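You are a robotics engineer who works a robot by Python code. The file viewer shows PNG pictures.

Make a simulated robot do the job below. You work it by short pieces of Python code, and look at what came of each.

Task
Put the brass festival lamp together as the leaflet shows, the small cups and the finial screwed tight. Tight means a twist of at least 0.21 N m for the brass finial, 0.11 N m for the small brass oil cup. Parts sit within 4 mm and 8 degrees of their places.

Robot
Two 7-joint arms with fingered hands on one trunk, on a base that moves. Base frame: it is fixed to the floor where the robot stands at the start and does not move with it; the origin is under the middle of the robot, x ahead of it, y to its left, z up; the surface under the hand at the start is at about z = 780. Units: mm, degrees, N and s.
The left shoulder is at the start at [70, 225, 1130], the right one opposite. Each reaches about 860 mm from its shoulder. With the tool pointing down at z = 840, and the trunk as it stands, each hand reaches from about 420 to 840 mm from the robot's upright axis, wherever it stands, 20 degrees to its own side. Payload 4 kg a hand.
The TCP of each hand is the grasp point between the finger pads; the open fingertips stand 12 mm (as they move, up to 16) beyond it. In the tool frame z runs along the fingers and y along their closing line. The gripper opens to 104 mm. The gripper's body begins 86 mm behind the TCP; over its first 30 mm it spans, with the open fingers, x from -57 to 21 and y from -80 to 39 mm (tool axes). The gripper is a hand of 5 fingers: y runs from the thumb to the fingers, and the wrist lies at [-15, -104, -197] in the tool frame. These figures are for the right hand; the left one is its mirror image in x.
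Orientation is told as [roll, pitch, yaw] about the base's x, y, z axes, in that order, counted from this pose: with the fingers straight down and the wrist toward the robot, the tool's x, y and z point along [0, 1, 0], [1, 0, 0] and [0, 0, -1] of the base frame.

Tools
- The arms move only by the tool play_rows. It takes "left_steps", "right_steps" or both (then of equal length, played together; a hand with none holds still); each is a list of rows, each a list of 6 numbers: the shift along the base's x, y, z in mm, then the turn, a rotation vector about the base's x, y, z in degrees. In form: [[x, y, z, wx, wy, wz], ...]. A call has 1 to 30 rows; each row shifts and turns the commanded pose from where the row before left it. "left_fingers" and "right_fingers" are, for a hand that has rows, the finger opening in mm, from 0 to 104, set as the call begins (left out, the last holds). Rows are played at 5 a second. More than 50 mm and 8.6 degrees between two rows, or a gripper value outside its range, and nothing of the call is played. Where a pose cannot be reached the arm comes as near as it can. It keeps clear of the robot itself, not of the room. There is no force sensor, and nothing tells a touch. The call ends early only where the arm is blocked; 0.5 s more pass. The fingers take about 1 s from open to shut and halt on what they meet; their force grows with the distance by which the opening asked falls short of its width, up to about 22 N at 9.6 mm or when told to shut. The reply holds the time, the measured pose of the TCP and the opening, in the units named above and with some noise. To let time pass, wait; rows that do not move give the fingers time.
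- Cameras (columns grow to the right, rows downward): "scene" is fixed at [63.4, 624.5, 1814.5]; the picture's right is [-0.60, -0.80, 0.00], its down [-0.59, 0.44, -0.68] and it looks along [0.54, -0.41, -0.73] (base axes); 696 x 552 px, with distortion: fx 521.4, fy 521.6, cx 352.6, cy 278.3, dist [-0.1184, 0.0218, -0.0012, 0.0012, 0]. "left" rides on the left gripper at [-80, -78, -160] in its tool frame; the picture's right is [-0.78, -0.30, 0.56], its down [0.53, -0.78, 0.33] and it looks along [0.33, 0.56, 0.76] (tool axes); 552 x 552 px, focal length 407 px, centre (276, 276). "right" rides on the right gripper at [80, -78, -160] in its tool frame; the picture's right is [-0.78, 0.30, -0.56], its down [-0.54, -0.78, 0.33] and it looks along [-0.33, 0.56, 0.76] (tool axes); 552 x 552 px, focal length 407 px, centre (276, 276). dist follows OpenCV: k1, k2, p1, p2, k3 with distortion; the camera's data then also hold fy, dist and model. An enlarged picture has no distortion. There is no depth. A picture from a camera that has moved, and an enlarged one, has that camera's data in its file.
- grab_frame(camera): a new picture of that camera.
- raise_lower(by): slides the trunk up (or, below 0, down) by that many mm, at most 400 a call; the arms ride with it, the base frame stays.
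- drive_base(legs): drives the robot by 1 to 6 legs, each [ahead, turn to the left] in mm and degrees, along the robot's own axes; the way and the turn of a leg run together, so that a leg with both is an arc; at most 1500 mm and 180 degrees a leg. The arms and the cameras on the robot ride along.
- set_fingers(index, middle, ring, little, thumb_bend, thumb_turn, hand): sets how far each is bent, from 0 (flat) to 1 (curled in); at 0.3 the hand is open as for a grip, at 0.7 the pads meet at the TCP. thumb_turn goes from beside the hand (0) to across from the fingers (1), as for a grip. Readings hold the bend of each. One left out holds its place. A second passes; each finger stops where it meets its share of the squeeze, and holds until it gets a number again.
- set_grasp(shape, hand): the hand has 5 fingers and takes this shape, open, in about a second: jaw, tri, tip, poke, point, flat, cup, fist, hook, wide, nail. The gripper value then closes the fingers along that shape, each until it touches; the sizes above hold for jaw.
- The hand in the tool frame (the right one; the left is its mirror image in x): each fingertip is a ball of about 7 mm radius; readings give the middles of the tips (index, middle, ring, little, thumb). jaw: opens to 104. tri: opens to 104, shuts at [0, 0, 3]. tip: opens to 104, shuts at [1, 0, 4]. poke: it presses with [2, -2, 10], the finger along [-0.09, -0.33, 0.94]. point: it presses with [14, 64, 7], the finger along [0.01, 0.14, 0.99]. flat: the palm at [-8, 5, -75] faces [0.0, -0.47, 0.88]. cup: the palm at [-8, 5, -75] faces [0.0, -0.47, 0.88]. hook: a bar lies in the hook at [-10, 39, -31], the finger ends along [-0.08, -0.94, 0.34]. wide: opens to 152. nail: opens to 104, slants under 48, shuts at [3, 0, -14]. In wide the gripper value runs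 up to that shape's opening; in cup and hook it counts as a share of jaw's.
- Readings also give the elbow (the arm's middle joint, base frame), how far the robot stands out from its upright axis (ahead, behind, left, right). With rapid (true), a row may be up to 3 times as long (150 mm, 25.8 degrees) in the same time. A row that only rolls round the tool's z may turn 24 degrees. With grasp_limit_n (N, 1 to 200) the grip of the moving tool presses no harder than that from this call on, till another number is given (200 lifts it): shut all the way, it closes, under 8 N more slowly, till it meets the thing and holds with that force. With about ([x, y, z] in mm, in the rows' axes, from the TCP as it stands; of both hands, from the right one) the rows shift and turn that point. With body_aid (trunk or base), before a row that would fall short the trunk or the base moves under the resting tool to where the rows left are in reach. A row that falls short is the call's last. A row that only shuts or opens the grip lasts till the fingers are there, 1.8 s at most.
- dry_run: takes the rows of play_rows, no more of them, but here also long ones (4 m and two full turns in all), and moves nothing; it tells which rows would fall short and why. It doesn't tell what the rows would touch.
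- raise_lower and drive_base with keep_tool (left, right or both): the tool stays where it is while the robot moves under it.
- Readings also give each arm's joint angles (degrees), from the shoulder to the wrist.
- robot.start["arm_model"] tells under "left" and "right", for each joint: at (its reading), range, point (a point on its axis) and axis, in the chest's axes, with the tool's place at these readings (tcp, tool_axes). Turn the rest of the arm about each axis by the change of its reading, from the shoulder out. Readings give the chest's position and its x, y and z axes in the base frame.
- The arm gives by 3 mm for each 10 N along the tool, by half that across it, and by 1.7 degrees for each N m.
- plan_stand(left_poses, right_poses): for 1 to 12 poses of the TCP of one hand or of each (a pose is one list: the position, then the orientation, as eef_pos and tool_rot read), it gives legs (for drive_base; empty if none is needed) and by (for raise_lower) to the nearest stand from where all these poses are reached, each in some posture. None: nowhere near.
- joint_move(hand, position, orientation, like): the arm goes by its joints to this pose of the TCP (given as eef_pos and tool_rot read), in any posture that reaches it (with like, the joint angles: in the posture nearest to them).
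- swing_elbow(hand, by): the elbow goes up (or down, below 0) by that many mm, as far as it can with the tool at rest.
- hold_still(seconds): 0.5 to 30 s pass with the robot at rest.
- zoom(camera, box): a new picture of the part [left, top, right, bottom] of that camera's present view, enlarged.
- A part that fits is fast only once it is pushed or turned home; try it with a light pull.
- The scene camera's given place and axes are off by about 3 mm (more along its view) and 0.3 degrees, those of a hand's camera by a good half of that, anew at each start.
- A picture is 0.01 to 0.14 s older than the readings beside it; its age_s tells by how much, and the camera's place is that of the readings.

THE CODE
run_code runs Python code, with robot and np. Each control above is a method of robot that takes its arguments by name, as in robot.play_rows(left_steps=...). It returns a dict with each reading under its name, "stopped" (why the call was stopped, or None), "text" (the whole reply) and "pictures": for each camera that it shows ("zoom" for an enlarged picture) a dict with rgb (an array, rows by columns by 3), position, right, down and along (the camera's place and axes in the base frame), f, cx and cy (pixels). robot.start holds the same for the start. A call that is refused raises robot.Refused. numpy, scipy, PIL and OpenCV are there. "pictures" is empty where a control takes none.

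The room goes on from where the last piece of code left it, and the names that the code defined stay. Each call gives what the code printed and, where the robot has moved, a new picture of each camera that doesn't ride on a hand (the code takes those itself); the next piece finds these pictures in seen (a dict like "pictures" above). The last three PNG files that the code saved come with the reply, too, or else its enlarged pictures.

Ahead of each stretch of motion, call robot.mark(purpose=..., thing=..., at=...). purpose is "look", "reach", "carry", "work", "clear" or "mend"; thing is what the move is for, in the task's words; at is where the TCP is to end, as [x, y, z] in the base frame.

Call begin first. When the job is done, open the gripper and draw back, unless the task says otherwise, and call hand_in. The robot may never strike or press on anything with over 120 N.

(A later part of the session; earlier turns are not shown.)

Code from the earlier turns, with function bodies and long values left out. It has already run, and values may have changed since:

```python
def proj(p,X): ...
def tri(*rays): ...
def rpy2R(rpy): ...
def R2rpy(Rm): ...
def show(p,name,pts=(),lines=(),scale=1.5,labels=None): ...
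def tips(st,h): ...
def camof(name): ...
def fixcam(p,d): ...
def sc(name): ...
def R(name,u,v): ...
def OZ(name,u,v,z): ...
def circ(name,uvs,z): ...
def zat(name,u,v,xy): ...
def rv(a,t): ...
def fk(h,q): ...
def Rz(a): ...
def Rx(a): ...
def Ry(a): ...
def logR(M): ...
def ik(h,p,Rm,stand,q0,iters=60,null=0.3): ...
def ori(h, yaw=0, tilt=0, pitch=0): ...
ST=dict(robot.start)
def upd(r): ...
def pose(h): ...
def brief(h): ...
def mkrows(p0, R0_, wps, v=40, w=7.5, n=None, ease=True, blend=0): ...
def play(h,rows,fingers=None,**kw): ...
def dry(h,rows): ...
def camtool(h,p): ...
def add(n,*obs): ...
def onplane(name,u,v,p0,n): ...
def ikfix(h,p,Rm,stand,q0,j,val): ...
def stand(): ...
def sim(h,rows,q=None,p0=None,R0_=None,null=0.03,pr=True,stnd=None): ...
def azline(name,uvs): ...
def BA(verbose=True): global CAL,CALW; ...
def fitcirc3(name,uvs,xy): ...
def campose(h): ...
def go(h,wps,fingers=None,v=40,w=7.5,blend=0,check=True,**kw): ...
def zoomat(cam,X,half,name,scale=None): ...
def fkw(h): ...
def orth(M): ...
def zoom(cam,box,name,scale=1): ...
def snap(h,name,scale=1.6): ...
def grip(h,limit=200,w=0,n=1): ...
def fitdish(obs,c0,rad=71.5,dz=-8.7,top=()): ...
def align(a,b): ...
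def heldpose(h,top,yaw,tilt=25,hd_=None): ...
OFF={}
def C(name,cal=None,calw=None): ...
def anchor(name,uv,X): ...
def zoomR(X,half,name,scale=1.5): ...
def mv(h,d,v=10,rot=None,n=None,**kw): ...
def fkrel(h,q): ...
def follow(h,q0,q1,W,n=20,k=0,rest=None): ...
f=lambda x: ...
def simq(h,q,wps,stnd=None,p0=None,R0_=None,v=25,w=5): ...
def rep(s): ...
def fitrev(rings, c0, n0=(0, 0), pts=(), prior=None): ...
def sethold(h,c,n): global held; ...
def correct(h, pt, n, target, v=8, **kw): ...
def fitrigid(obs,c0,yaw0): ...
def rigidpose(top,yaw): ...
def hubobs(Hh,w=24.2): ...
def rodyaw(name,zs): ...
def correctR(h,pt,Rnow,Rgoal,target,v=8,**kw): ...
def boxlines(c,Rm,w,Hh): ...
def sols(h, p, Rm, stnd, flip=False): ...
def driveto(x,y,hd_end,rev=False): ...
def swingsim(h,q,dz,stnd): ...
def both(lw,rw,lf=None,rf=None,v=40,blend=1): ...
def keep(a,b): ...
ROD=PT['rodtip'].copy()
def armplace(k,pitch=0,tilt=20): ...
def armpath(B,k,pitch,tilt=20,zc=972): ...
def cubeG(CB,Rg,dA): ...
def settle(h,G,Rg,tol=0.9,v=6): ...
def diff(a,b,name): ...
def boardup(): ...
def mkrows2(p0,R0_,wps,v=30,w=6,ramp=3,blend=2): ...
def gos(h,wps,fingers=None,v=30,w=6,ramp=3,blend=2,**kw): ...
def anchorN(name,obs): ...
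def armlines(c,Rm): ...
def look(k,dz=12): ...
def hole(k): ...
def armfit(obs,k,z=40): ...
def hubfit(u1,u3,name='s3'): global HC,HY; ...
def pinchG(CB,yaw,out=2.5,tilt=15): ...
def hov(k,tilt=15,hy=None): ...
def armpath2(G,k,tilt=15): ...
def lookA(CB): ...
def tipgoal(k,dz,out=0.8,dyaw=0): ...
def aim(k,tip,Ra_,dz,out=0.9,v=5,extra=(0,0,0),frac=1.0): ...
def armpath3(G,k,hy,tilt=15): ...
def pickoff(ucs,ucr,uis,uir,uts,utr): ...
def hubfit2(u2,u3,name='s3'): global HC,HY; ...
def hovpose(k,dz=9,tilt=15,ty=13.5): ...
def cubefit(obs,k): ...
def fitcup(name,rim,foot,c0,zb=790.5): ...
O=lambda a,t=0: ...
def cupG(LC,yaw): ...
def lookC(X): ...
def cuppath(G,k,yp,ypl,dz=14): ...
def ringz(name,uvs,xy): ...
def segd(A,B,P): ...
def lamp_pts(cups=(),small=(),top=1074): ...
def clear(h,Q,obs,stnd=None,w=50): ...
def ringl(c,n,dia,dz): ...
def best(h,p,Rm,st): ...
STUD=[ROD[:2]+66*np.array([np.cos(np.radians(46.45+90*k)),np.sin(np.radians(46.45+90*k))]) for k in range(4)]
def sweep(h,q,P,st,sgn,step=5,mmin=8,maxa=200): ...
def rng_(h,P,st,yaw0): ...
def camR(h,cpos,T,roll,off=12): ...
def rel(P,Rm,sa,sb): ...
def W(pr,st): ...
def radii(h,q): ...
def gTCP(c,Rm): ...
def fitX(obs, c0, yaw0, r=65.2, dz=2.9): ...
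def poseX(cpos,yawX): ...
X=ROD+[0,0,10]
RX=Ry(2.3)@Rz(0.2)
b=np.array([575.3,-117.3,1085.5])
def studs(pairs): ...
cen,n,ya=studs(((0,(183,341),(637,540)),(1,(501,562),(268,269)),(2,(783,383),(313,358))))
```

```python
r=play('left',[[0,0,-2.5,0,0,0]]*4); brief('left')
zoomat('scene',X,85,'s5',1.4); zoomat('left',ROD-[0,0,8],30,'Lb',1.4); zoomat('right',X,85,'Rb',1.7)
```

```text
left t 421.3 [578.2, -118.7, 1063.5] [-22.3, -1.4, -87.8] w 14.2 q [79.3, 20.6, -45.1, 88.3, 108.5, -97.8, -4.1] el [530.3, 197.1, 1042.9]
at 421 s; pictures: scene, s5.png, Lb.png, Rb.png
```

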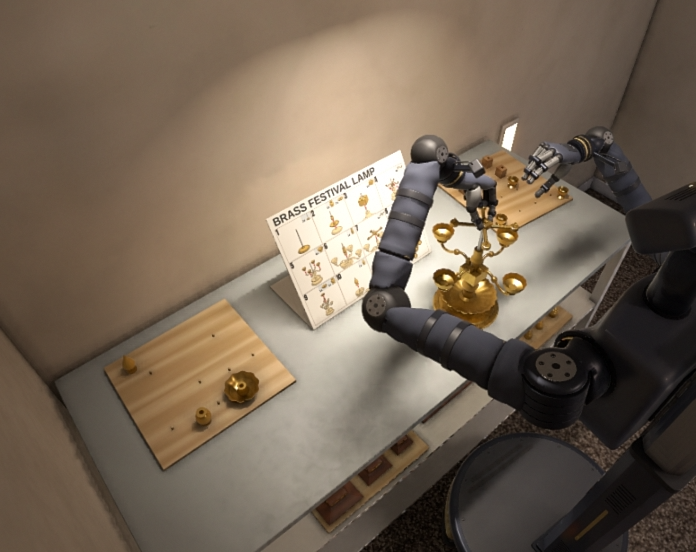

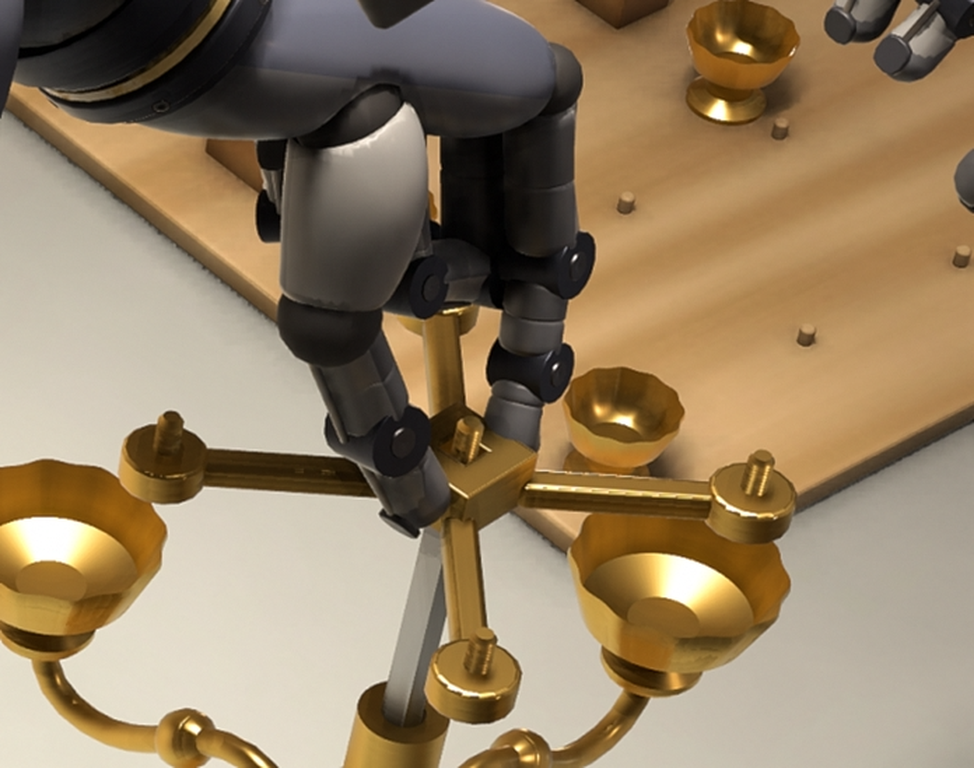

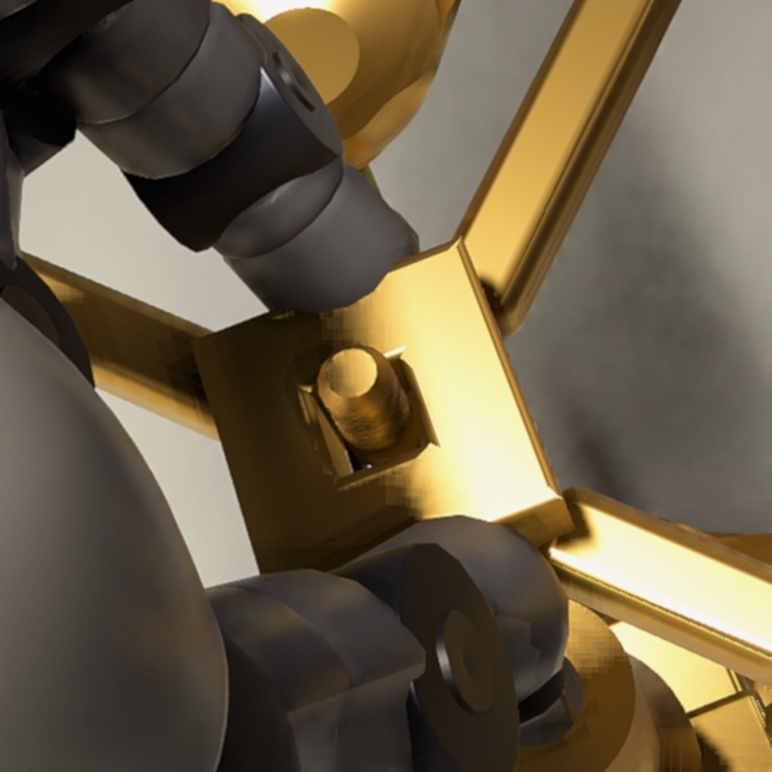

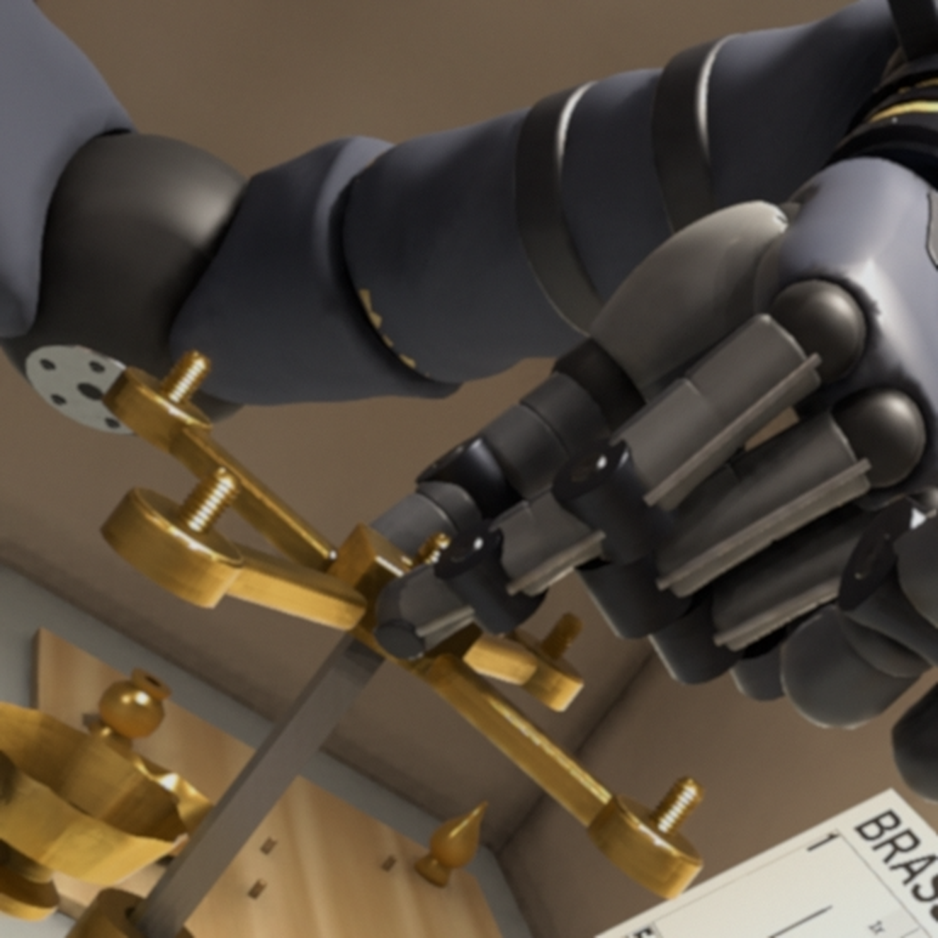

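```python
r=play('left',[[0,0,-4,0,0,0]]+[[-0.1,0.1,-8,0,0,0]]*7+[[0,0,-4,0,0,0]]); brief('left')
X=np.r_[ROD[:2],1005]
zoomat('scene',X,85,'s5',1.4); zoomat('right',X,85,'Rb',1.7)
```

```text
left t 423.5 [576.1, -117.2, 1000.4] [-22.2, -1.5, -87.9] w 14.2 q [71.5, 23.0, -46.8, 92.9, 104.6, -94.1, -7.4] el [521.0, 211.1, 1000.7]
at 423 s; pictures: scene, s5.png, Rb.png
```

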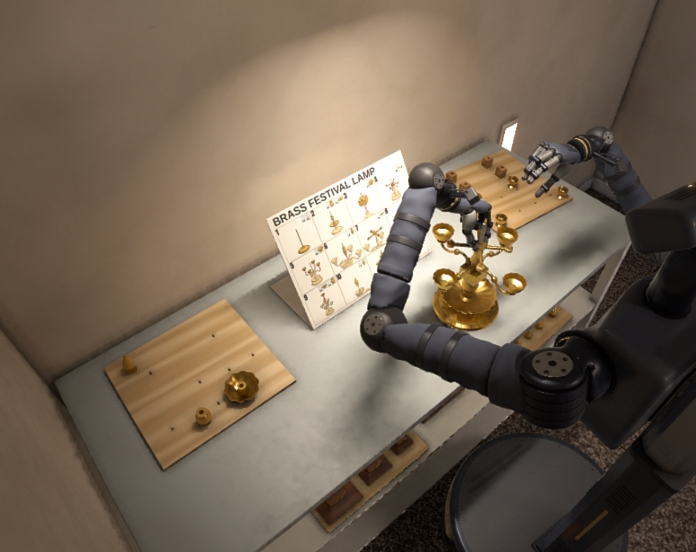

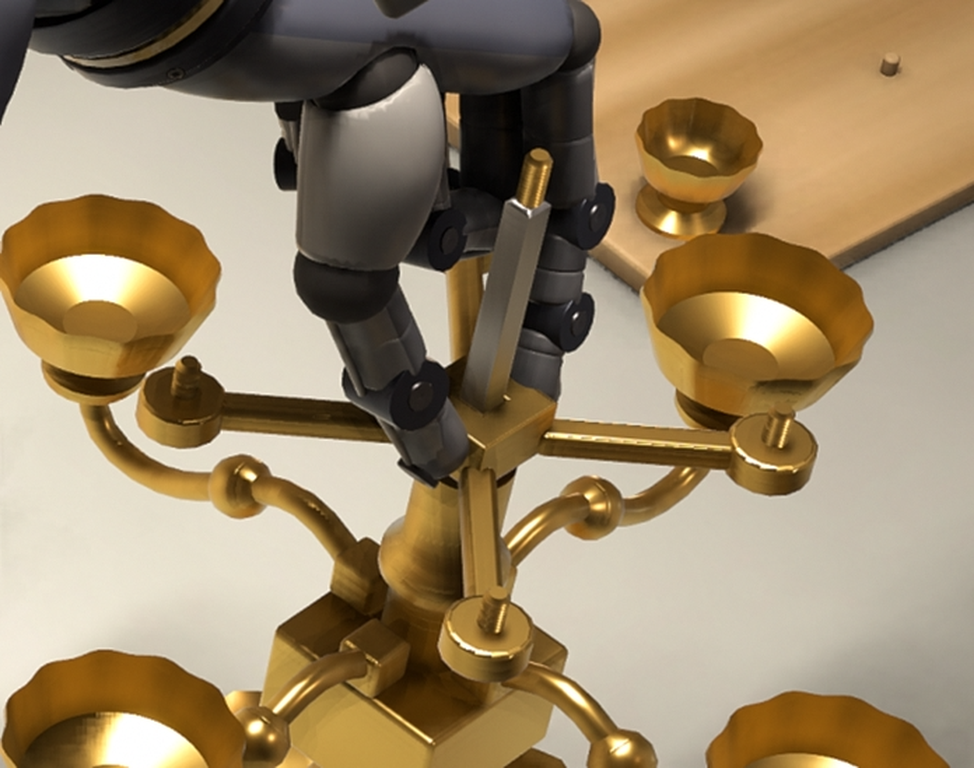

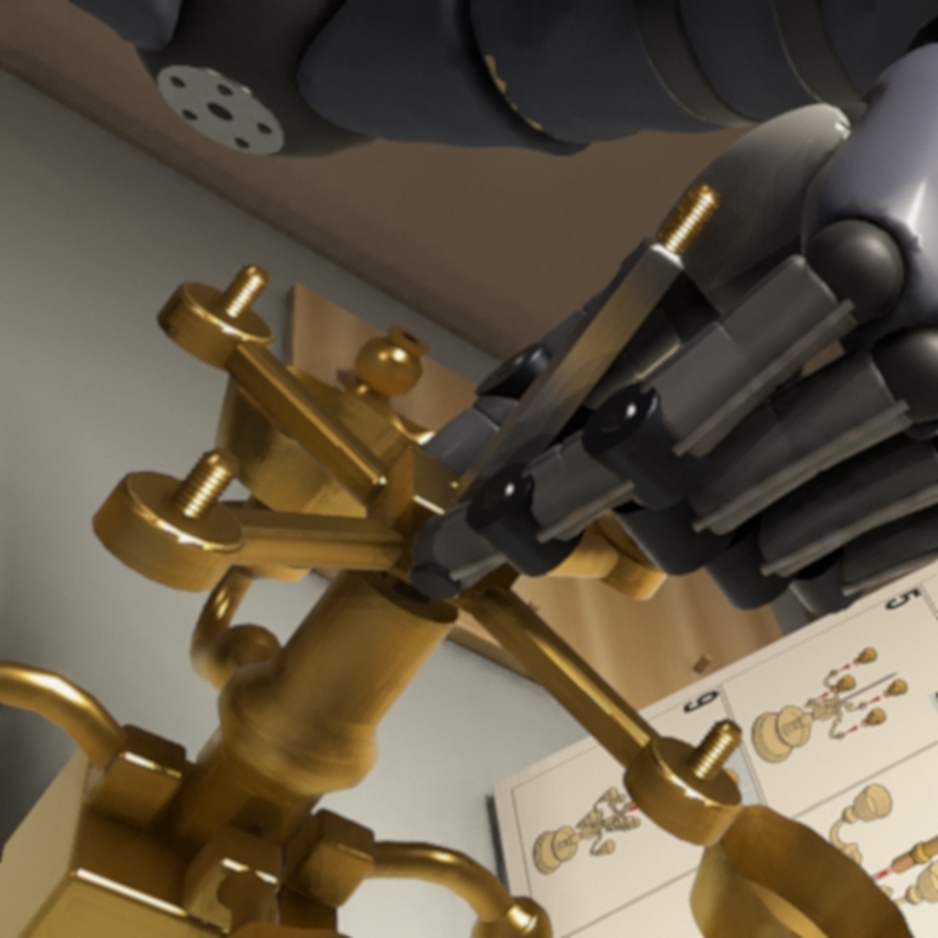

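```python
r=play('left',[[0,0,-3,0,0,0],[0,0,-3,0,0,0],[0,0,-2.3,0,0,0]]); brief('left')
zoomat('right',np.r_[ROD[:2],990],50,'Rb',1.4)
P,Rm=pose('left')
for cp in ([680,290,1070],[620,300,1070],[720,270,1080]):
    for roll in (-30,0,30):
        Po,Ro=camR('left',np.array(cp,float),[575,-115,1005],roll,15)
        w=[(P+[10,0,32],Rm),(P+[55,15,65],Rm),(P+[70,100,80],Rm),(Po,Ro)]
        s=simq('left',ST['left_joint angles'],w); wr=Po+Ro@[15,-104,-197.]
        print(cp,roll,Po.round(),'wrist',wr.round(),rep(s),list(clear('left',s['Q'][3:],lamp_pts(cups=[0,1,2,3]),w=44).items())[0])
```

```text
left t 424.2 [576.8, -118.3, 995.2] [-22.2, -1.6, -87.8] w 14.4 q [70.8, 23.2, -46.9, 93.2, 104.2, -93.6, -7.9] el [518.1, 215.1, 999.7]
[680, 290, 1070] -30 [ 683.  104. 1011.] wrist [ 774.  308. 1026.] q [  58.   34.  -21.   52.  135. -108.  -45.] margins [ 88.  43. 100.  50.  29.   7. 127.] err 0 minJ6 94 el_end [472. 279. 958.] ymax 282 zmin 958 ('index', (29, 0))
[680, 290, 1070] 0 [ 691.   98. 1039.] wrist [ 785.  297. 1075.] q [  64.   31.  -18.   50.  132. -114.  -69.] margins [ 88.  43. 100.  48.  32.   1. 103.] err 0 minJ6 94 el_end [491. 264. 980.] ymax 273 zmin 980 ('index', (28, 0))
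[680, 290, 1070] 30 [ 683.   95. 1069.] wrist [ 770.  293. 1125.] q [  65.   31.  -14.   56.  130. -117.  -91.] margins [ 88.  43. 100.  51.  34.  -2.  81.] err 0 minJ6 94 el_end [493. 265. 987.] ymax 275 zmin 986 ('index', (28, 0))
[620, 300, 1070] -30 [ 650.  117. 1010.] wrist [ 710.  331. 1026.] q [ 44.  43. -14.  71. 138. -96. -41.] margins [ 88.  42. 100.  51.  26.   7. 131.] err 0 minJ6 94 el_end [417. 323. 925.] ymax 323 zmin 925 ('index', (27, 0))
[620, 300, 1070] 0 [ 659.  111. 1039.] wrist [ 723.  322. 1075.] q [  51.   39.  -11.   70.  135. -102.  -63.] margins [ 88.  42. 100.  51.  29.   7. 109.] err 0 minJ6 94 el_end [443. 306. 941.] ymax 307 zmin 941 ('index', (27, 0))
[620, 300, 1070] 30 [ 651.  107. 1069.] wrist [ 709.  316. 1125.] q [  54.   38.   -7.   75.  133. -107.  -84.] margins [ 88.  43. 100.  51.  31.   7.  88.] err 0 minJ6 94 el_end [453. 301. 950.] ymax 304 zmin 950 ('index', (28, 0))
[720, 270, 1080] -30 [ 704.   86. 1016.] wrist [ 816.  279. 1037.] q [  70.   27.  -26.   34.  131. -117.  -51.] margins [ 88.  43. 100.  32.  33.  -2. 121.] err 0 minJ6 94 el_end [ 510.  239. 1000.] ymax 256 zmin 996 ('index', (28, 0))
[720, 270, 1080] 0 [ 711.   78. 1044.] wrist [ 825.  266. 1086.] q [  76.   24.  -24.   31.  127. -123.  -77.] margins [ 88.  43. 100.  29.  37.  -8.  95.] err 0 minJ6 94 el_end [ 523.  224. 1029.] ymax 251 zmin 1012 ('index', (28, 0))
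[720, 270, 1080] 30 [ 703.   76. 1074.] wrist [ 809.  262. 1135.] q [  75.   25.  -19.   41.  127. -125.  -97.] margins [ 88.  43. 100.  39.  37. -10.  75.] err 0 minJ6 94 el_end [ 520.  231. 1028.] ymax 254 zmin 1014 ('index', (28, 0))
at 424 s; pictures: scene, Rb.png
```

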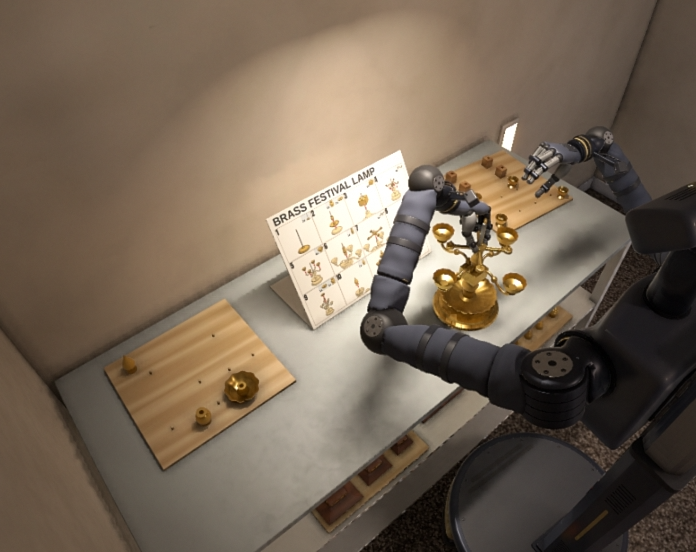

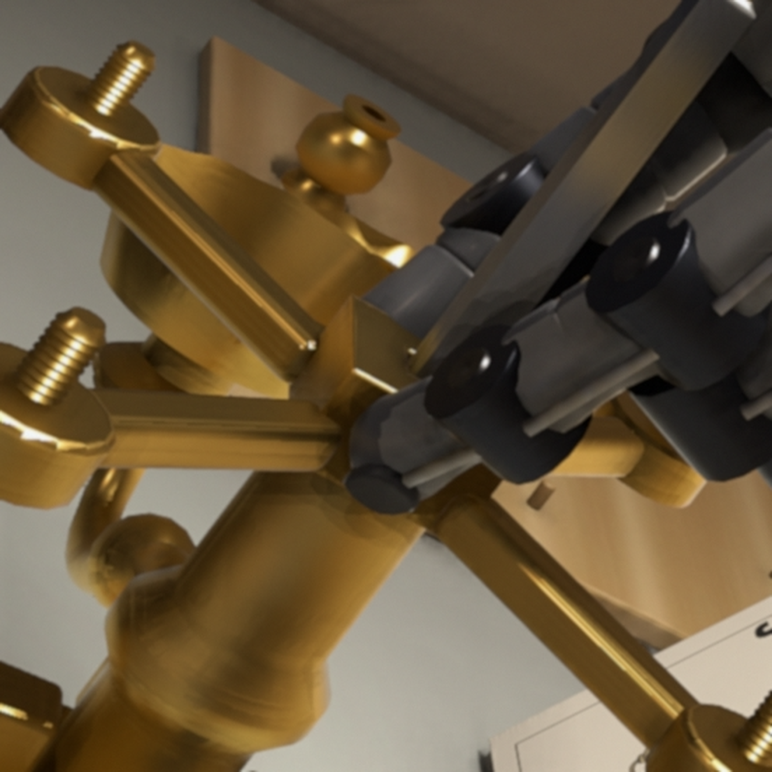

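```python
OFF.pop('s2',None); OFF.pop('s3',None)
zoomat('scene',np.array([779,-420,805.]),85,'s2',1.5); zoomat('scene',np.array([770,-640,805.]),105,'s3',1.5)
```

```text
at 424 s; pictures: s2.png, s3.png
```

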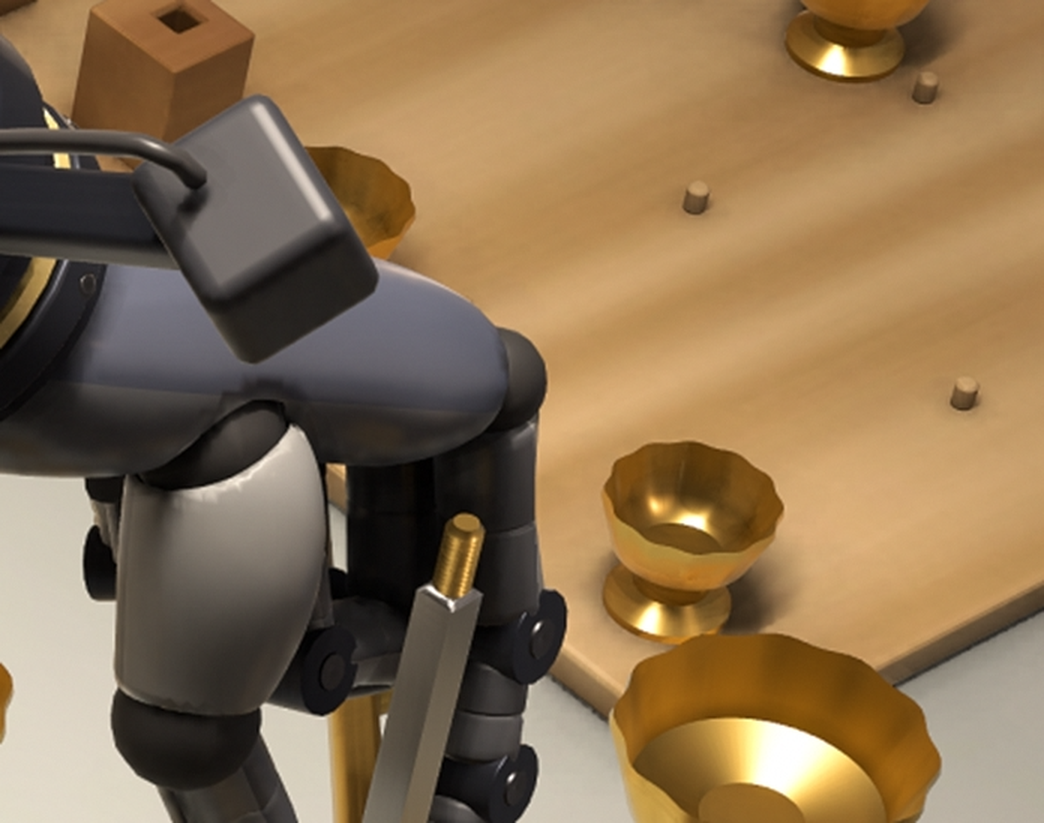

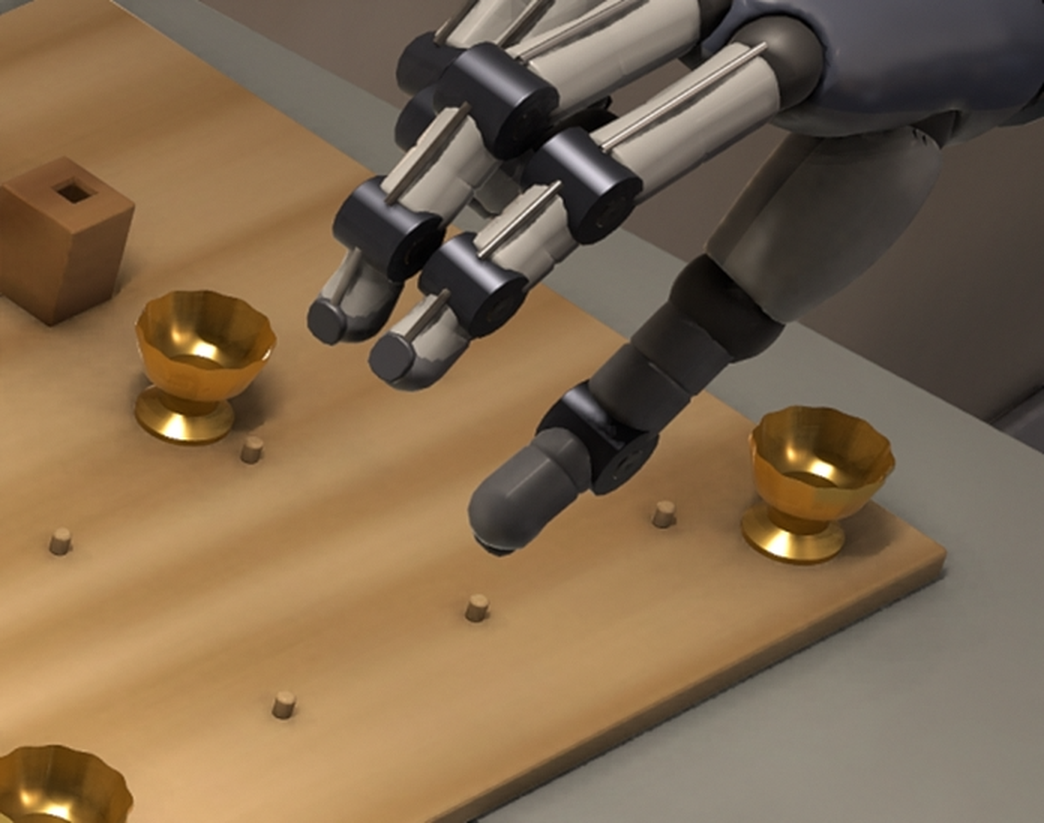

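```python
def smallcup(nm,foot,rim,zf=790.0):
    F=circ(nm,foot,zf); best_=min(((np.linalg.norm(circ(nm,rim,z)[0][:2]-F[0][:2]),z) for z in np.arange(810,830,0.25)))
    Rr=circ(nm,rim,best_[1]); print('foot',F[0],F[1],'rim',Rr[0],Rr[1]); return Rr[0]
SA=smallcup('s2',[(603,592),(615,620),(660,640),(705,635),(731,607)],[(603,492),(614,459),(650,443),(692,441),(735,454),(772,480),(783,512),(765,541),(725,555),(680,552),(635,532)])
SC_=smallcup('s3',[(136,408),(148,430),(185,441),(218,435),(234,416)],[(136,330),(148,299),(185,291),(215,291),(255,309),(277,340),(262,360),(228,370),(185,363),(150,345)])
SD=smallcup('s3',[(741,524),(755,548),(795,562),(828,558),(846,540)],[(751,440),(765,414),(800,406),(830,408),(868,423),(895,460),(880,481),(848,489),(805,483),(765,462)])
```

```text
foot [ 730.17 -413.79  790.  ] 26.1 rim [ 730.22 -413.69  817.75] 36.0
foot [ 834.96 -586.97  790.  ] 25.9 rim [ 834.96 -586.85  817.25] 35.7
foot [ 703.75 -675.46  790.  ] 26.6 rim [ 703.85 -675.3   817.5 ] 35.5
at 424 s; pictures: none, as the robot has not moved
```

```python
SB=np.array([841,-419,817.5])
qr=ST['right_joint angles']; S=stand()
def strokeinfo(h,q,P,st,ya):
    a,Qa=sweep(h,q,P,st,1,maxa=120); b,Qb=sweep(h,q,P,st,-1,maxa=300); Q=Qa[::-1]+Qb[1:]
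    E=np.array([Rz(st[2])@fk(h,x)[2][3]+[st[0],st[1],st[3]] for x in Q]); return ya+a,ya-b,E.min(0).round(),E.max(0).round(),Q
for nm,Cc,yk in (('A',SA,20),('B',SB,15),('C',SC_,0),('D',SD,-5)):
    G=Cc+[0,0,-3]
    s=simq('right',qr,[([660,-370,1000],O(50)),(G+[0,0,30],O(yk)),(G,O(yk))]); print(nm,rep(s))
    if nm=='A':
      for k in range(4):
        for yh in (120,150):
            E=np.r_[STUD[k],1035]
            s2=simq('right',s['q'],[(G+[0,0,50],O(yk)),([690,-320,1010],O(50)),(E+[30,-60,45],O(yh-25)),(E,O(yh)),(E-[0,0,14],O(yh))])
            si=strokeinfo('right',s2['q'],E,S,yh); print('   ',k,yh,rep(s2),'| range',si[:4])
```

```text
A q [ 52.  49. -47.  91.  61. -65.   7.] margins [101.  67. 100.  41.  36.  27. 125.] err 0 minJ6 65 el_end [ 356. -585.  958.] ymax -580 zmin 934
    0 120 q [  83.    2.  -51.   69.  101. -103.  -52.] margins [ 83.  25.  96.  49.  63.  11. 120.] err 0 minJ6 65 el_end [ 514. -353. 1058.] ymax -353 zmin 966 | range (125, 10, array([ 504., -415., 1044.]), array([ 515., -345., 1081.]))
    0 150 q [  88.   -7.  -53.   51.  105. -119.  -83.] margins [79. 16. 94. 49. 58. -4. 89.] err 0 minJ6 65 el_end [ 514. -300. 1086.] ymax -300 zmin 966 | range (150, 150, array([ 514., -300., 1086.]), array([ 514., -300., 1086.]))
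    1 120 q [ 78.   8. -50.  94. 104. -99. -35.] margins [ 87.  31.  97.  45.  59.  15. 137.] err 0 minJ6 65 el_end [ 507. -385. 1031.] ymax -385 zmin 966 | range (135, 25, array([ 498., -430., 1029.]), array([ 511., -363., 1084.]))
    1 150 q [  80.   -0.  -51.   82.  112. -113.  -61.] margins [ 86.  23.  96.  49.  51.   1. 111.] err 0 minJ6 65 el_end [ 513. -339. 1043.] ymax -339 zmin 966 | range (150, 150, array([ 513., -339., 1043.]), array([ 513., -339., 1043.]))
    2 120 q [  75.   21.  -45.  101.  110. -104.  -39.] margins [ 90.  44. 100.  43.  53.  10. 133.] err 0 minJ6 65 el_end [ 484. -456. 1018.] ymax -456 zmin 966 | range (125, 25, array([ 459., -510., 1017.]), array([ 487., -449., 1068.]))
    2 150 q [  77.   12.  -47.   90.  117. -119.  -62.] margins [ 88.  35. 100.  49.  46.  -4. 110.] err 0 minJ6 65 el_end [ 501. -411. 1027.] ymax -411 zmin 966 | range (150, 150, array([ 501., -411., 1027.]), array([ 501., -411., 1027.]))
    3 120 q [  80.   14.  -47.   77.  105. -108.  -55.] margins [ 85.  37. 100.  49.  59.   6. 117.] err 0 minJ6 65 el_end [ 501. -421. 1045.] ymax -421 zmin 966 | range (120, 10, array([ 474., -487., 1032.]), array([ 501., -421., 1063.]))
    3 150 q [  84.    6.  -50.   63.  108. -124.  -82.] margins [81. 29. 97. 49. 55. -9. 90.] err 0 minJ6 65 el_end [ 513. -373. 1066.] ymax -373 zmin 966 | range (150, 150, array([ 513., -373., 1066.]), array([ 513., -373., 1066.]))
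B q [ 64.  32. -50.  59.  60. -62.  -3.] margins [100.  55.  97.  41.  36.  26. 125.] err 0 minJ6 62 el_end [ 440. -512.  975.] ymax -512 zmin 935
C q [ 67.  38. -46.  42.  62. -58. -10.] margins [100.  61. 101.  40.  36.  26. 125.] err 0 minJ6 58 el_end [ 426. -540.  996.] ymax -540 zmin 935
D q [ 48.  64. -40.  71.  70. -58.  -1.] margins [101.  67. 107.  41.  36.  26. 125.] err 0 minJ6 58 el_end [ 292. -631.  993.] ymax -580 zmin 935
at 424 s; pictures: none, as the robot has not moved
```

```python
G=SA+[0,0,-3]; yk=20
for zc in (1085,1150):
    st=(S[0],S[1],S[2],zc); dzz=zc-S[3]
    s=simq('right',qr,[([660,-370,1000],O(50)),(G+[0,0,30],O(yk))],stnd=st)
    for dz in (80,140,200,260):
        q=swingsim('right',s['q'],dz,st); el=fk('right',q)[2][3][2]+zc
        print('zc',zc,'dz',dz,q.round(),round(el))
        for k in (3,1):
            yh=130; E=np.r_[STUD[k],1035]
            s2=simq('right',q,[(G,O(yk)),(G+[0,0,50],O(yk)),([690,-320,1010],O(40)),(E+[30,-60,45],O(yh-35)),(E,O(yh)),(E-[0,0,14],O(yh))],stnd=st)
            si=strokeinfo('right',s2['q'],E,st,yh); print('   ',k,rep(s2),'| range',si[:2])
```

```text
zc 1085 dz 80 [ 78.  56. -81.  92.  75. -53.  15.] 1047
    3 q [  91.   17.  -67.   71.  121. -103.  -69.] margins [ 73.  40.  65.  47.  42.  12. 103.] err 0 minJ6 50 el_end [ 499. -435. 1101.] ymax -435 zmin 1039 | range (135, -30)
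    1 q [ 91.  12. -67.  90. 121. -90. -50.] margins [ 72.  35.  65.  44.  43.  24. 122.] err 0 minJ6 50 el_end [ 507. -408. 1096.] ymax -408 zmin 1039 | range (155, -25)
zc 1085 dz 140 [  98.   55. -109.   92.   83.  -42.   18.] 1107
    3 q [100.  20. -83.  71. 133. -95. -75.] margins [58. 43. 37. 47. 31. 19. 97.] err 0 minJ6 39 el_end [ 490. -446. 1145.] ymax -446 zmin 1099 | range (145, -90)
    1 q [101.  15. -81.  90. 132. -81. -57.] margins [ 58.  38.  37.  44.  31.  33. 115.] err 0 minJ6 39 el_end [ 497. -423. 1151.] ymax -423 zmin 1099 | range (170, -65)
zc 1085 dz 200 [ 115.   49. -134.   92.   94.  -29.   18.] 1167
    3 q [108.  20. -95.  71. 142. -90. -80.] margins [44. 43. 12. 47. 21. 24. 92.] err 0 minJ6 26 el_end [ 481. -446. 1179.] ymax -446 zmin 1158 | range (150, 15)
    1 q [110.  16. -92.  90. 141. -75. -63.] margins [ 43.  39.  12.  44.  22.  39. 109.] err 0 minJ6 26 el_end [ 484. -425. 1193.] ymax -425 zmin 1158 | range (175, 35)
zc 1085 dz 260 [ 126.   37. -157.   92.  120.  -14.    6.] 1227
    3 q [ 113.   19. -105.   71.  150.  -87.  -85.] margins [ 32.  42. -11.  47.  13.  27.  87.] err 0 minJ6 11 el_end [ 473. -441. 1206.] ymax -441 zmin 1206 | range (155, 50)
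    1 q [ 116.   15. -101.   90.  150.  -71.  -69.] margins [ 32.  38. -11.  44.  13.  43. 103.] err 0 minJ6 11 el_end [ 472. -420. 1225.] ymax -420 zmin 1217 | range (180, 50)
zc 1150 dz 80 [ 69.  55. -80.  90.  70. -47.  14.] 1081
    3 q [ 85.  19. -69.  75. 117. -98. -72.] margins [ 80.  42.  67.  44.  46.  17. 100.] err 0 minJ6 44 el_end [ 496. -445. 1129.] ymax -445 zmin 1072 | range (140, -20)
    1 q [ 84.  14. -70.  94. 115. -86. -52.] margins [ 80.  37.  67.  39.  48.  28. 120.] err 0 minJ6 44 el_end [ 504. -417. 1122.] ymax -417 zmin 1072 | range (165, -5)
zc 1150 dz 140 [  89.   54. -108.   90.   77.  -36.   20.] 1141
    3 q [ 94.  21. -85.  75. 129. -90. -77.] margins [66. 44. 38. 44. 35. 25. 95.] err 0 minJ6 33 el_end [ 491. -456. 1176.] ymax -456 zmin 1131 | range (155, -80)
    1 q [ 95.  17. -84.  94. 126. -76. -58.] margins [ 65.  40.  38.  39.  37.  38. 114.] err 0 minJ6 33 el_end [ 500. -430. 1180.] ymax -430 zmin 1131 | range (175, -75)
zc 1150 dz 200 [ 106.   47. -134.   90.   86.  -23.   24.] 1201
    3 q [102.  21. -97.  75. 138. -84. -82.] margins [50. 44. 12. 44. 25. 30. 90.] err 0 minJ6 20 el_end [ 486. -455. 1212.] ymax -455 zmin 1190 | range (160, 35)
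    1 q [103.  17. -95.  94. 136. -70. -64.] margins [ 49.  40.  12.  39.  27.  45. 108.] err 0 minJ6 20 el_end [ 493. -429. 1223.] ymax -429 zmin 1190 | range (185, 55)
zc 1150 dz 260 [ 117.   35. -158.   90.  113.   -6.   13.] 1260
    3 q [ 107.   20. -105.   75.  144.  -81.  -86.] margins [ 39.  43. -13.  44.  19.  33.  86.] err 0 minJ6 3 el_end [ 483. -450. 1235.] ymax -450 zmin 1235 | range (165, 55)
    1 q [ 109.   16. -102.   94.  142.  -66.  -69.] margins [ 39.  39. -13.  39.  21.  49. 103.] err 0 minJ6 3 el_end [ 487. -425. 1251.] ymax -425 zmin 1248 | range (190, 65)
at 424 s; pictures: none, as the robot has not moved
```

```python
def boths(lw,rw,lf=None,rf=None,v=36,w=7):
    pl,Rl=pose('left'); pr,Rr=pose('right'); a=mkrows2(pl,Rl,lw,v,w,3,2); b=mkrows2(pr,Rr,rw,v,w,3,2); n=max(len(a),len(b))
    kw=dict(left_steps=a+[[0]*6]*(n-len(a)),right_steps=b+[[0]*6]*(n-len(b))); d=robot.dry_run(**kw)['text'].split('\n')[0]
    if 'every row' not in d: print('NOT MOVED',d); return
    if lf is not None: kw['left_fingers']=lf
    if rf is not None: kw['right_fingers']=rf
    r=upd(robot.play_rows(**kw)); brief('left'); brief('right'); return r
P,Rm=pose('left')
Po,Ro=camR('left',np.array([620,300,1070.]),[575,-115,1005],-15,15)
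lw=[(P+[8,0,36],Rm),(P+[52,12,66],Rm),(P+[70,100,76],Rm),(Po+[0,0,3],Ro)]
rw=[([665,-365,1000],O(50)),(G+[-8,5,75],O(yk+3)),(G+[0,0,30],O(yk))]
s=simq('right',qr,rw); print(rep(s),clear('right',s['Q'],lamp_pts(cups=[0,1,2,3]),w=72))
robot.mark(purpose='clear',thing='cross',at=[float(x) for x in Po])
play('left',[[0]*6],fingers=44)
robot.mark(purpose='reach',thing='small brass oil cup',at=[float(x) for x in G])
r=boths(lw,rw,rf=58)
if r and not r['stopped']:
    r=upd(robot.swing_elbow(hand='right',by=float(1107-ST['right_elbow'][2]))); brief('right')
    for n_ in('s5','Lb','Rb'): OFF.pop(n_,None)
    zoomat('scene',np.r_[ROD[:2],1000],95,'s4',1.5); zoomat('left',np.r_[ROD[:2],1005],85,'L4',1.8); zoomat('right',G,50,'Rb',1.6)
```

```text
q [ 55.  50. -47.  92.  63. -68.   8.] margins [101.  67. 100.  42.  36.  28. 125.] err 0 minJ6 68 el_end [ 361. -587.  970.] ymax -580 zmin 934 {'thumb': (91, 0), 'index': (98, 8), 'cam': (102, 20), 'mid': (108, 6), 'index2': (128, 11)}
left t 429.6 [655.1, 113.7, 1028.8] [-20.6, -52.9, -84.3] w 44.4 q [49.7, 42.7, -16.6, 70.0, 139.5, -97.5, -53.2] el [432.6, 322.6, 942.2]
right t 429.6 [730.9, -413.4, 845.6] [-0.1, 0.1, 19.9] w 57.7 q [55.3, 49.2, -46.5, 91.9, 63.1, -68.8, 7.6] el [362.0, -582.9, 966.8]
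right t 431.5 [730.8, -413.3, 845.7] [-0.1, 0.0, 19.9] w 57.7 q [97.0, 55.5, -107.5, 92.0, 83.2, -42.4, 17.2] el [367.6, -608.1, 1106.6]
at 432 s; pictures: scene, s4.png, L4.png, Rb.png
```

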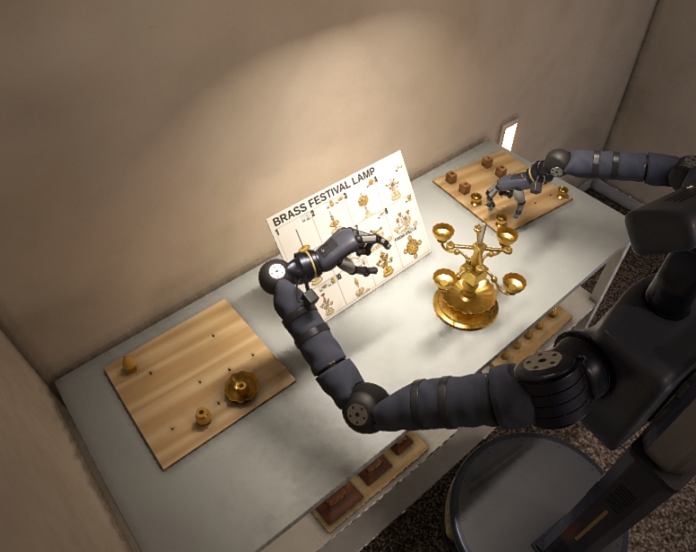

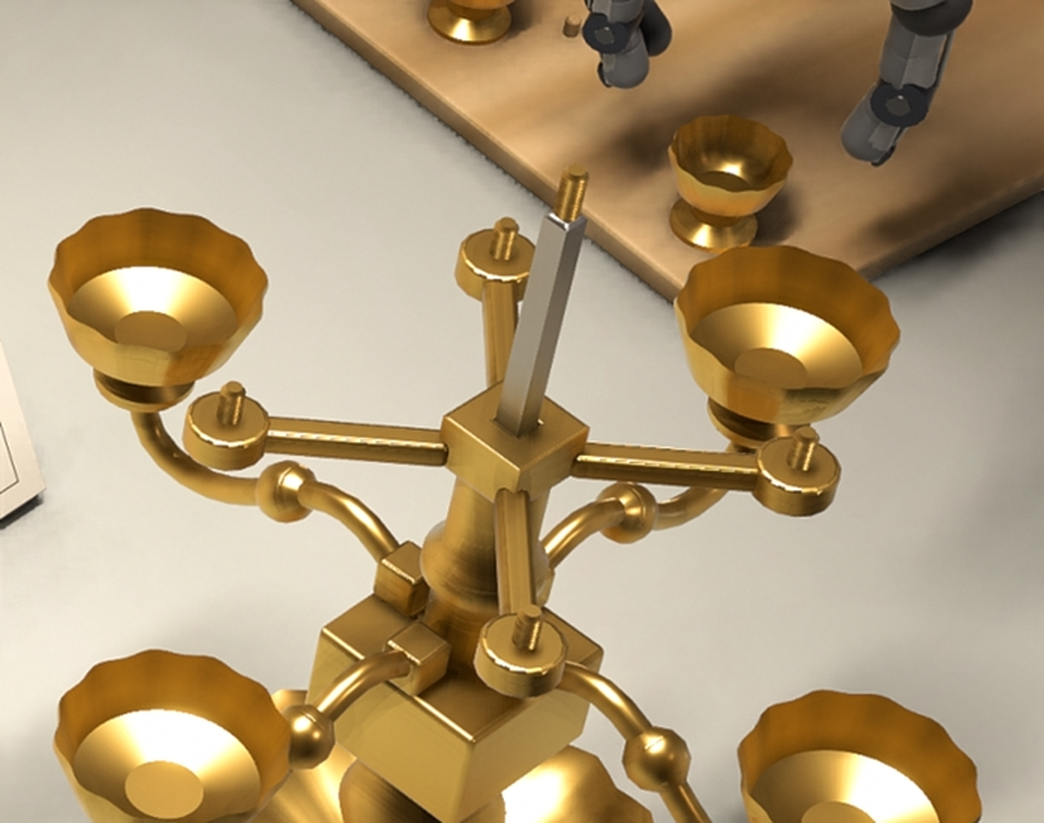

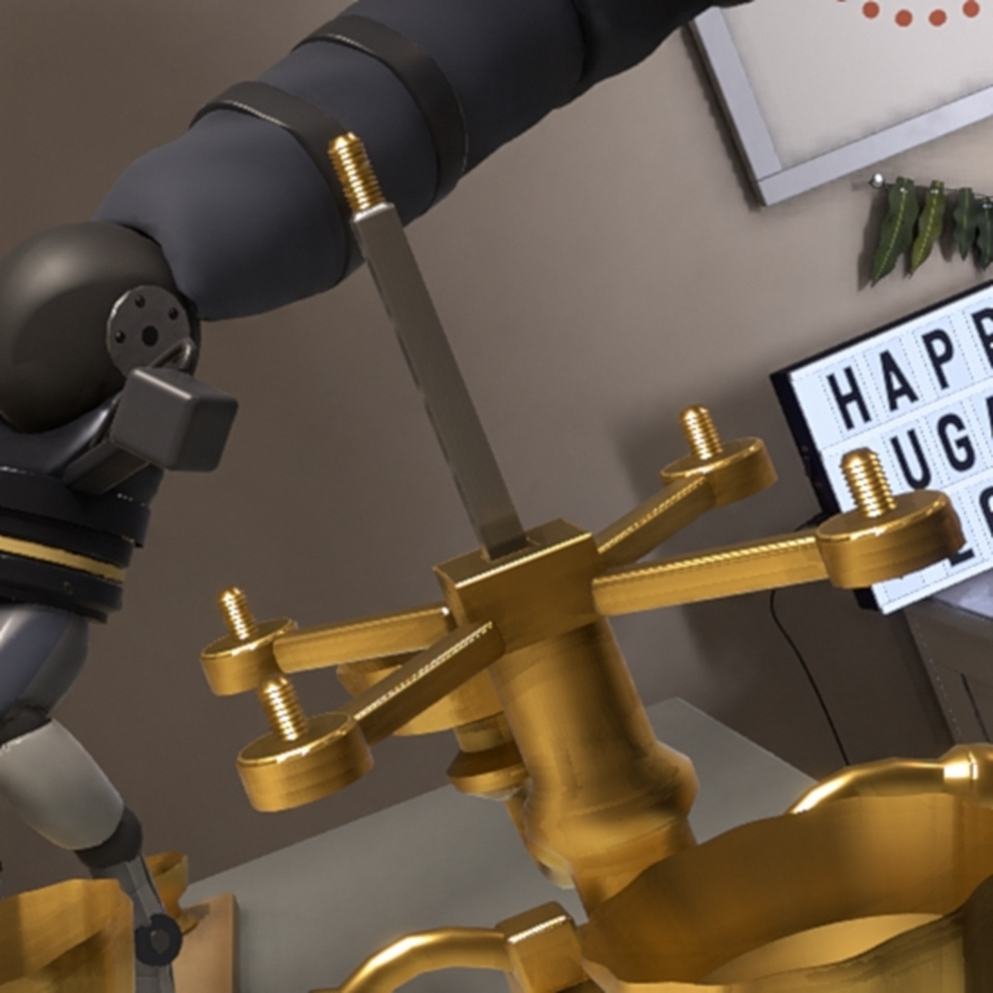

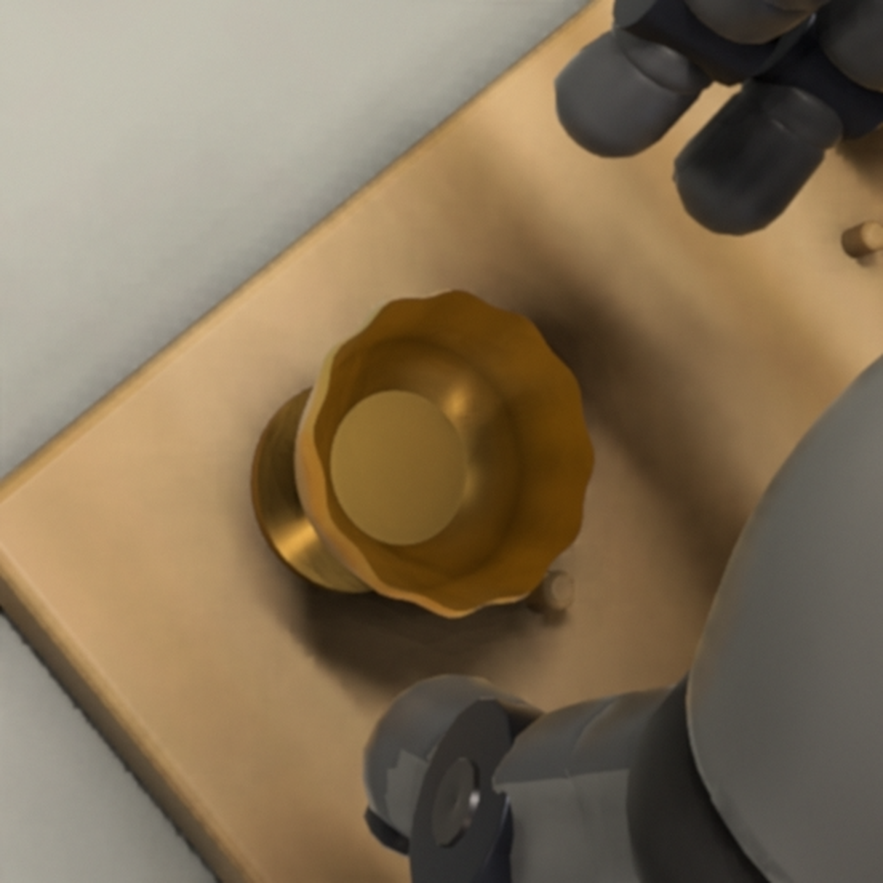

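```python
anchorN('s4',[((574,173),ROD)]); anchorN('L4',[((343,140),ROD)])
STD={}
for k,a,b in ((0,(233,387),(274,682)),(1,(531,611),(859,455)),(2,(806,433),(693,410)),(3,(505,224),(231,592))):
    X_,e=tri(R('s4',*a),R('L4',*b)); STD[k]=X_; print(k,X_,e,np.linalg.norm(X_[:2]-ROD[:2]).round(1),np.degrees(np.arctan2(*(X_-ROD)[1::-1])).round(1))
for k,a,b in ((0,(225,418),(296,740)),(1,(521,645),(882,516)),(2,(799,466),(711,458)),(3,(497,254),(247,639))): print('disc',k,tri(R('s4',*a),R('L4',*b)))
rim=[(330,352),(388,301),(458,290),(525,318),(575,378),(595,458),(578,537),(525,598),(455,617),(378,592),(318,525),(302,435)]
foot=[(308,389),(268,425),(251,485),(266,540),(305,580),(350,592)]
F=circ('Rb',foot,790); print(F)
for z in (817,818,819): print(circ('Rb',rim,z))
for z in (801,802,803,804): print(circ('Rb',[(331,467),(398,390),(467,468),(400,545)],z))
```

```text
s4 off [-0.2 -0.8  0.6] spread 0.0
L4 off [-0.1 -0.1  5.3] spread 0.0
0 [ 620.55  -67.66 1001.85] [0.08, 0.08] 65.5 46.5
1 [ 527.71  -69.83 1001.7 ] [0.01, 0.01] 65.9 136.5
2 [ 529.36 -162.66 1001.46] [0.26, 0.26] 66.2 -134.2
3 [ 621.97 -159.9  1001.74] [0.43, 0.43] 64.5 -43.9
disc 0 (array([620.71, -66.93, 992.28]), [0.03, 0.03])
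disc 1 (array([527.71, -69.06, 991.73]), [0.38, 0.38])
disc 2 (array([ 529.1 , -163.07,  991.35]), [0.17, 0.17])
disc 3 (array([ 622.4 , -159.89,  991.99]), [0.25, 0.25])
(array([ 730.66, -413.05,  790.  ]), np.float64(25.8), array([ 0. , -0.1,  0. , -0. , -0. ,  0. ]))
(array([ 730.81, -413.27,  817.  ]), np.float64(37.5), array([-0.2, -0.3, -0.1,  0.1,  0.3,  0.2, -0.1, -0.2, -0.3, -0. ,  0.5,  0.2]))
(array([ 730.28, -413.01,  818.  ]), np.float64(37.3), array([-0.2, -0.3, -0.1,  0.1,  0.3,  0.2, -0.1, -0.2, -0.3, -0. ,  0.5,  0.2]))
(array([ 729.74, -412.75,  819.  ]), np.float64(37.1), array([-0.2, -0.3, -0.1,  0.1,  0.3,  0.2, -0.1, -0.2, -0.3, -0. ,  0.5,  0.2]))
(array([ 732.19, -413.76,  801.  ]), np.float64(18.5), array([-0.,  0., -0.,  0.]))
(array([ 731.69, -413.52,  802.  ]), np.float64(18.4), array([-0.,  0., -0.,  0.]))
(array([ 731.19, -413.28,  803.  ]), np.float64(18.3), array([-0.,  0., -0.,  0.]))
(array([ 730.69, -413.04,  804.  ]), np.float64(18.2), array([-0.,  0., -0.,  0.]))
at 432 s; pictures: none, as the robot has not moved
```

```python
G=np.array([731.3,-412.9,815.0])
robot.mark(purpose='reach',thing='small brass oil cup',at=[float(x) for x in G])
P,Rm=pose('right'); d=G-P
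r=play('right',[list(d*f)+[0,0,0] for f in (0.15,0.3,0.3,0.17,0.08)],fingers=50); brief('right')
P,Rm=pose('right')
if np.linalg.norm(P-G)<3:
    grip('right',9)
    zoomat('scene',G+[0,0,35],85,'s5',1.5); zoomat('right',G,50,'Rb',1.6); zoomat('left',G+[0,0,35],85,'Lb',1.7)
```

```text
right t 433.0 [728.0, -413.2, 813.9] [-0.1, 0.1, 19.9] w 49.4 q [93.4, 54.9, -107.9, 91.4, 80.3, -39.2, 18.6] el [371.2, -607.5, 1090.2]
at 433 s; pictures: scene
```

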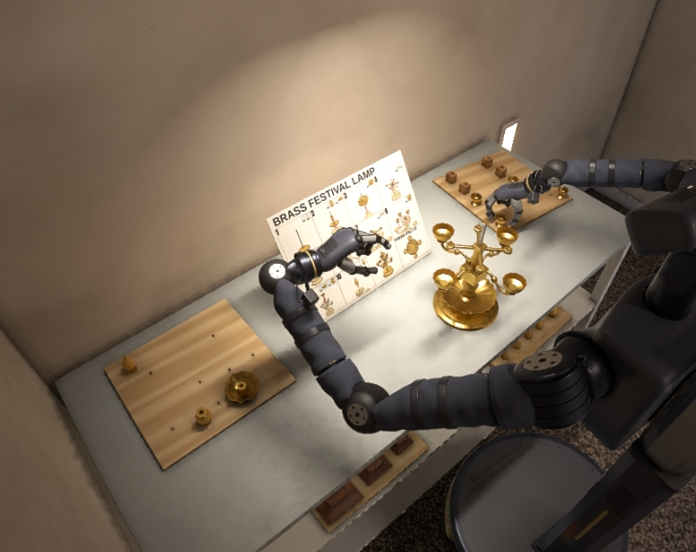

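```python
zoomat('right',G,50,'Rb',1.6); zoomat('scene',G+[0,0,35],85,'s5',1.5)
```

```text
at 433 s; pictures: Rb.png, s5.png
```

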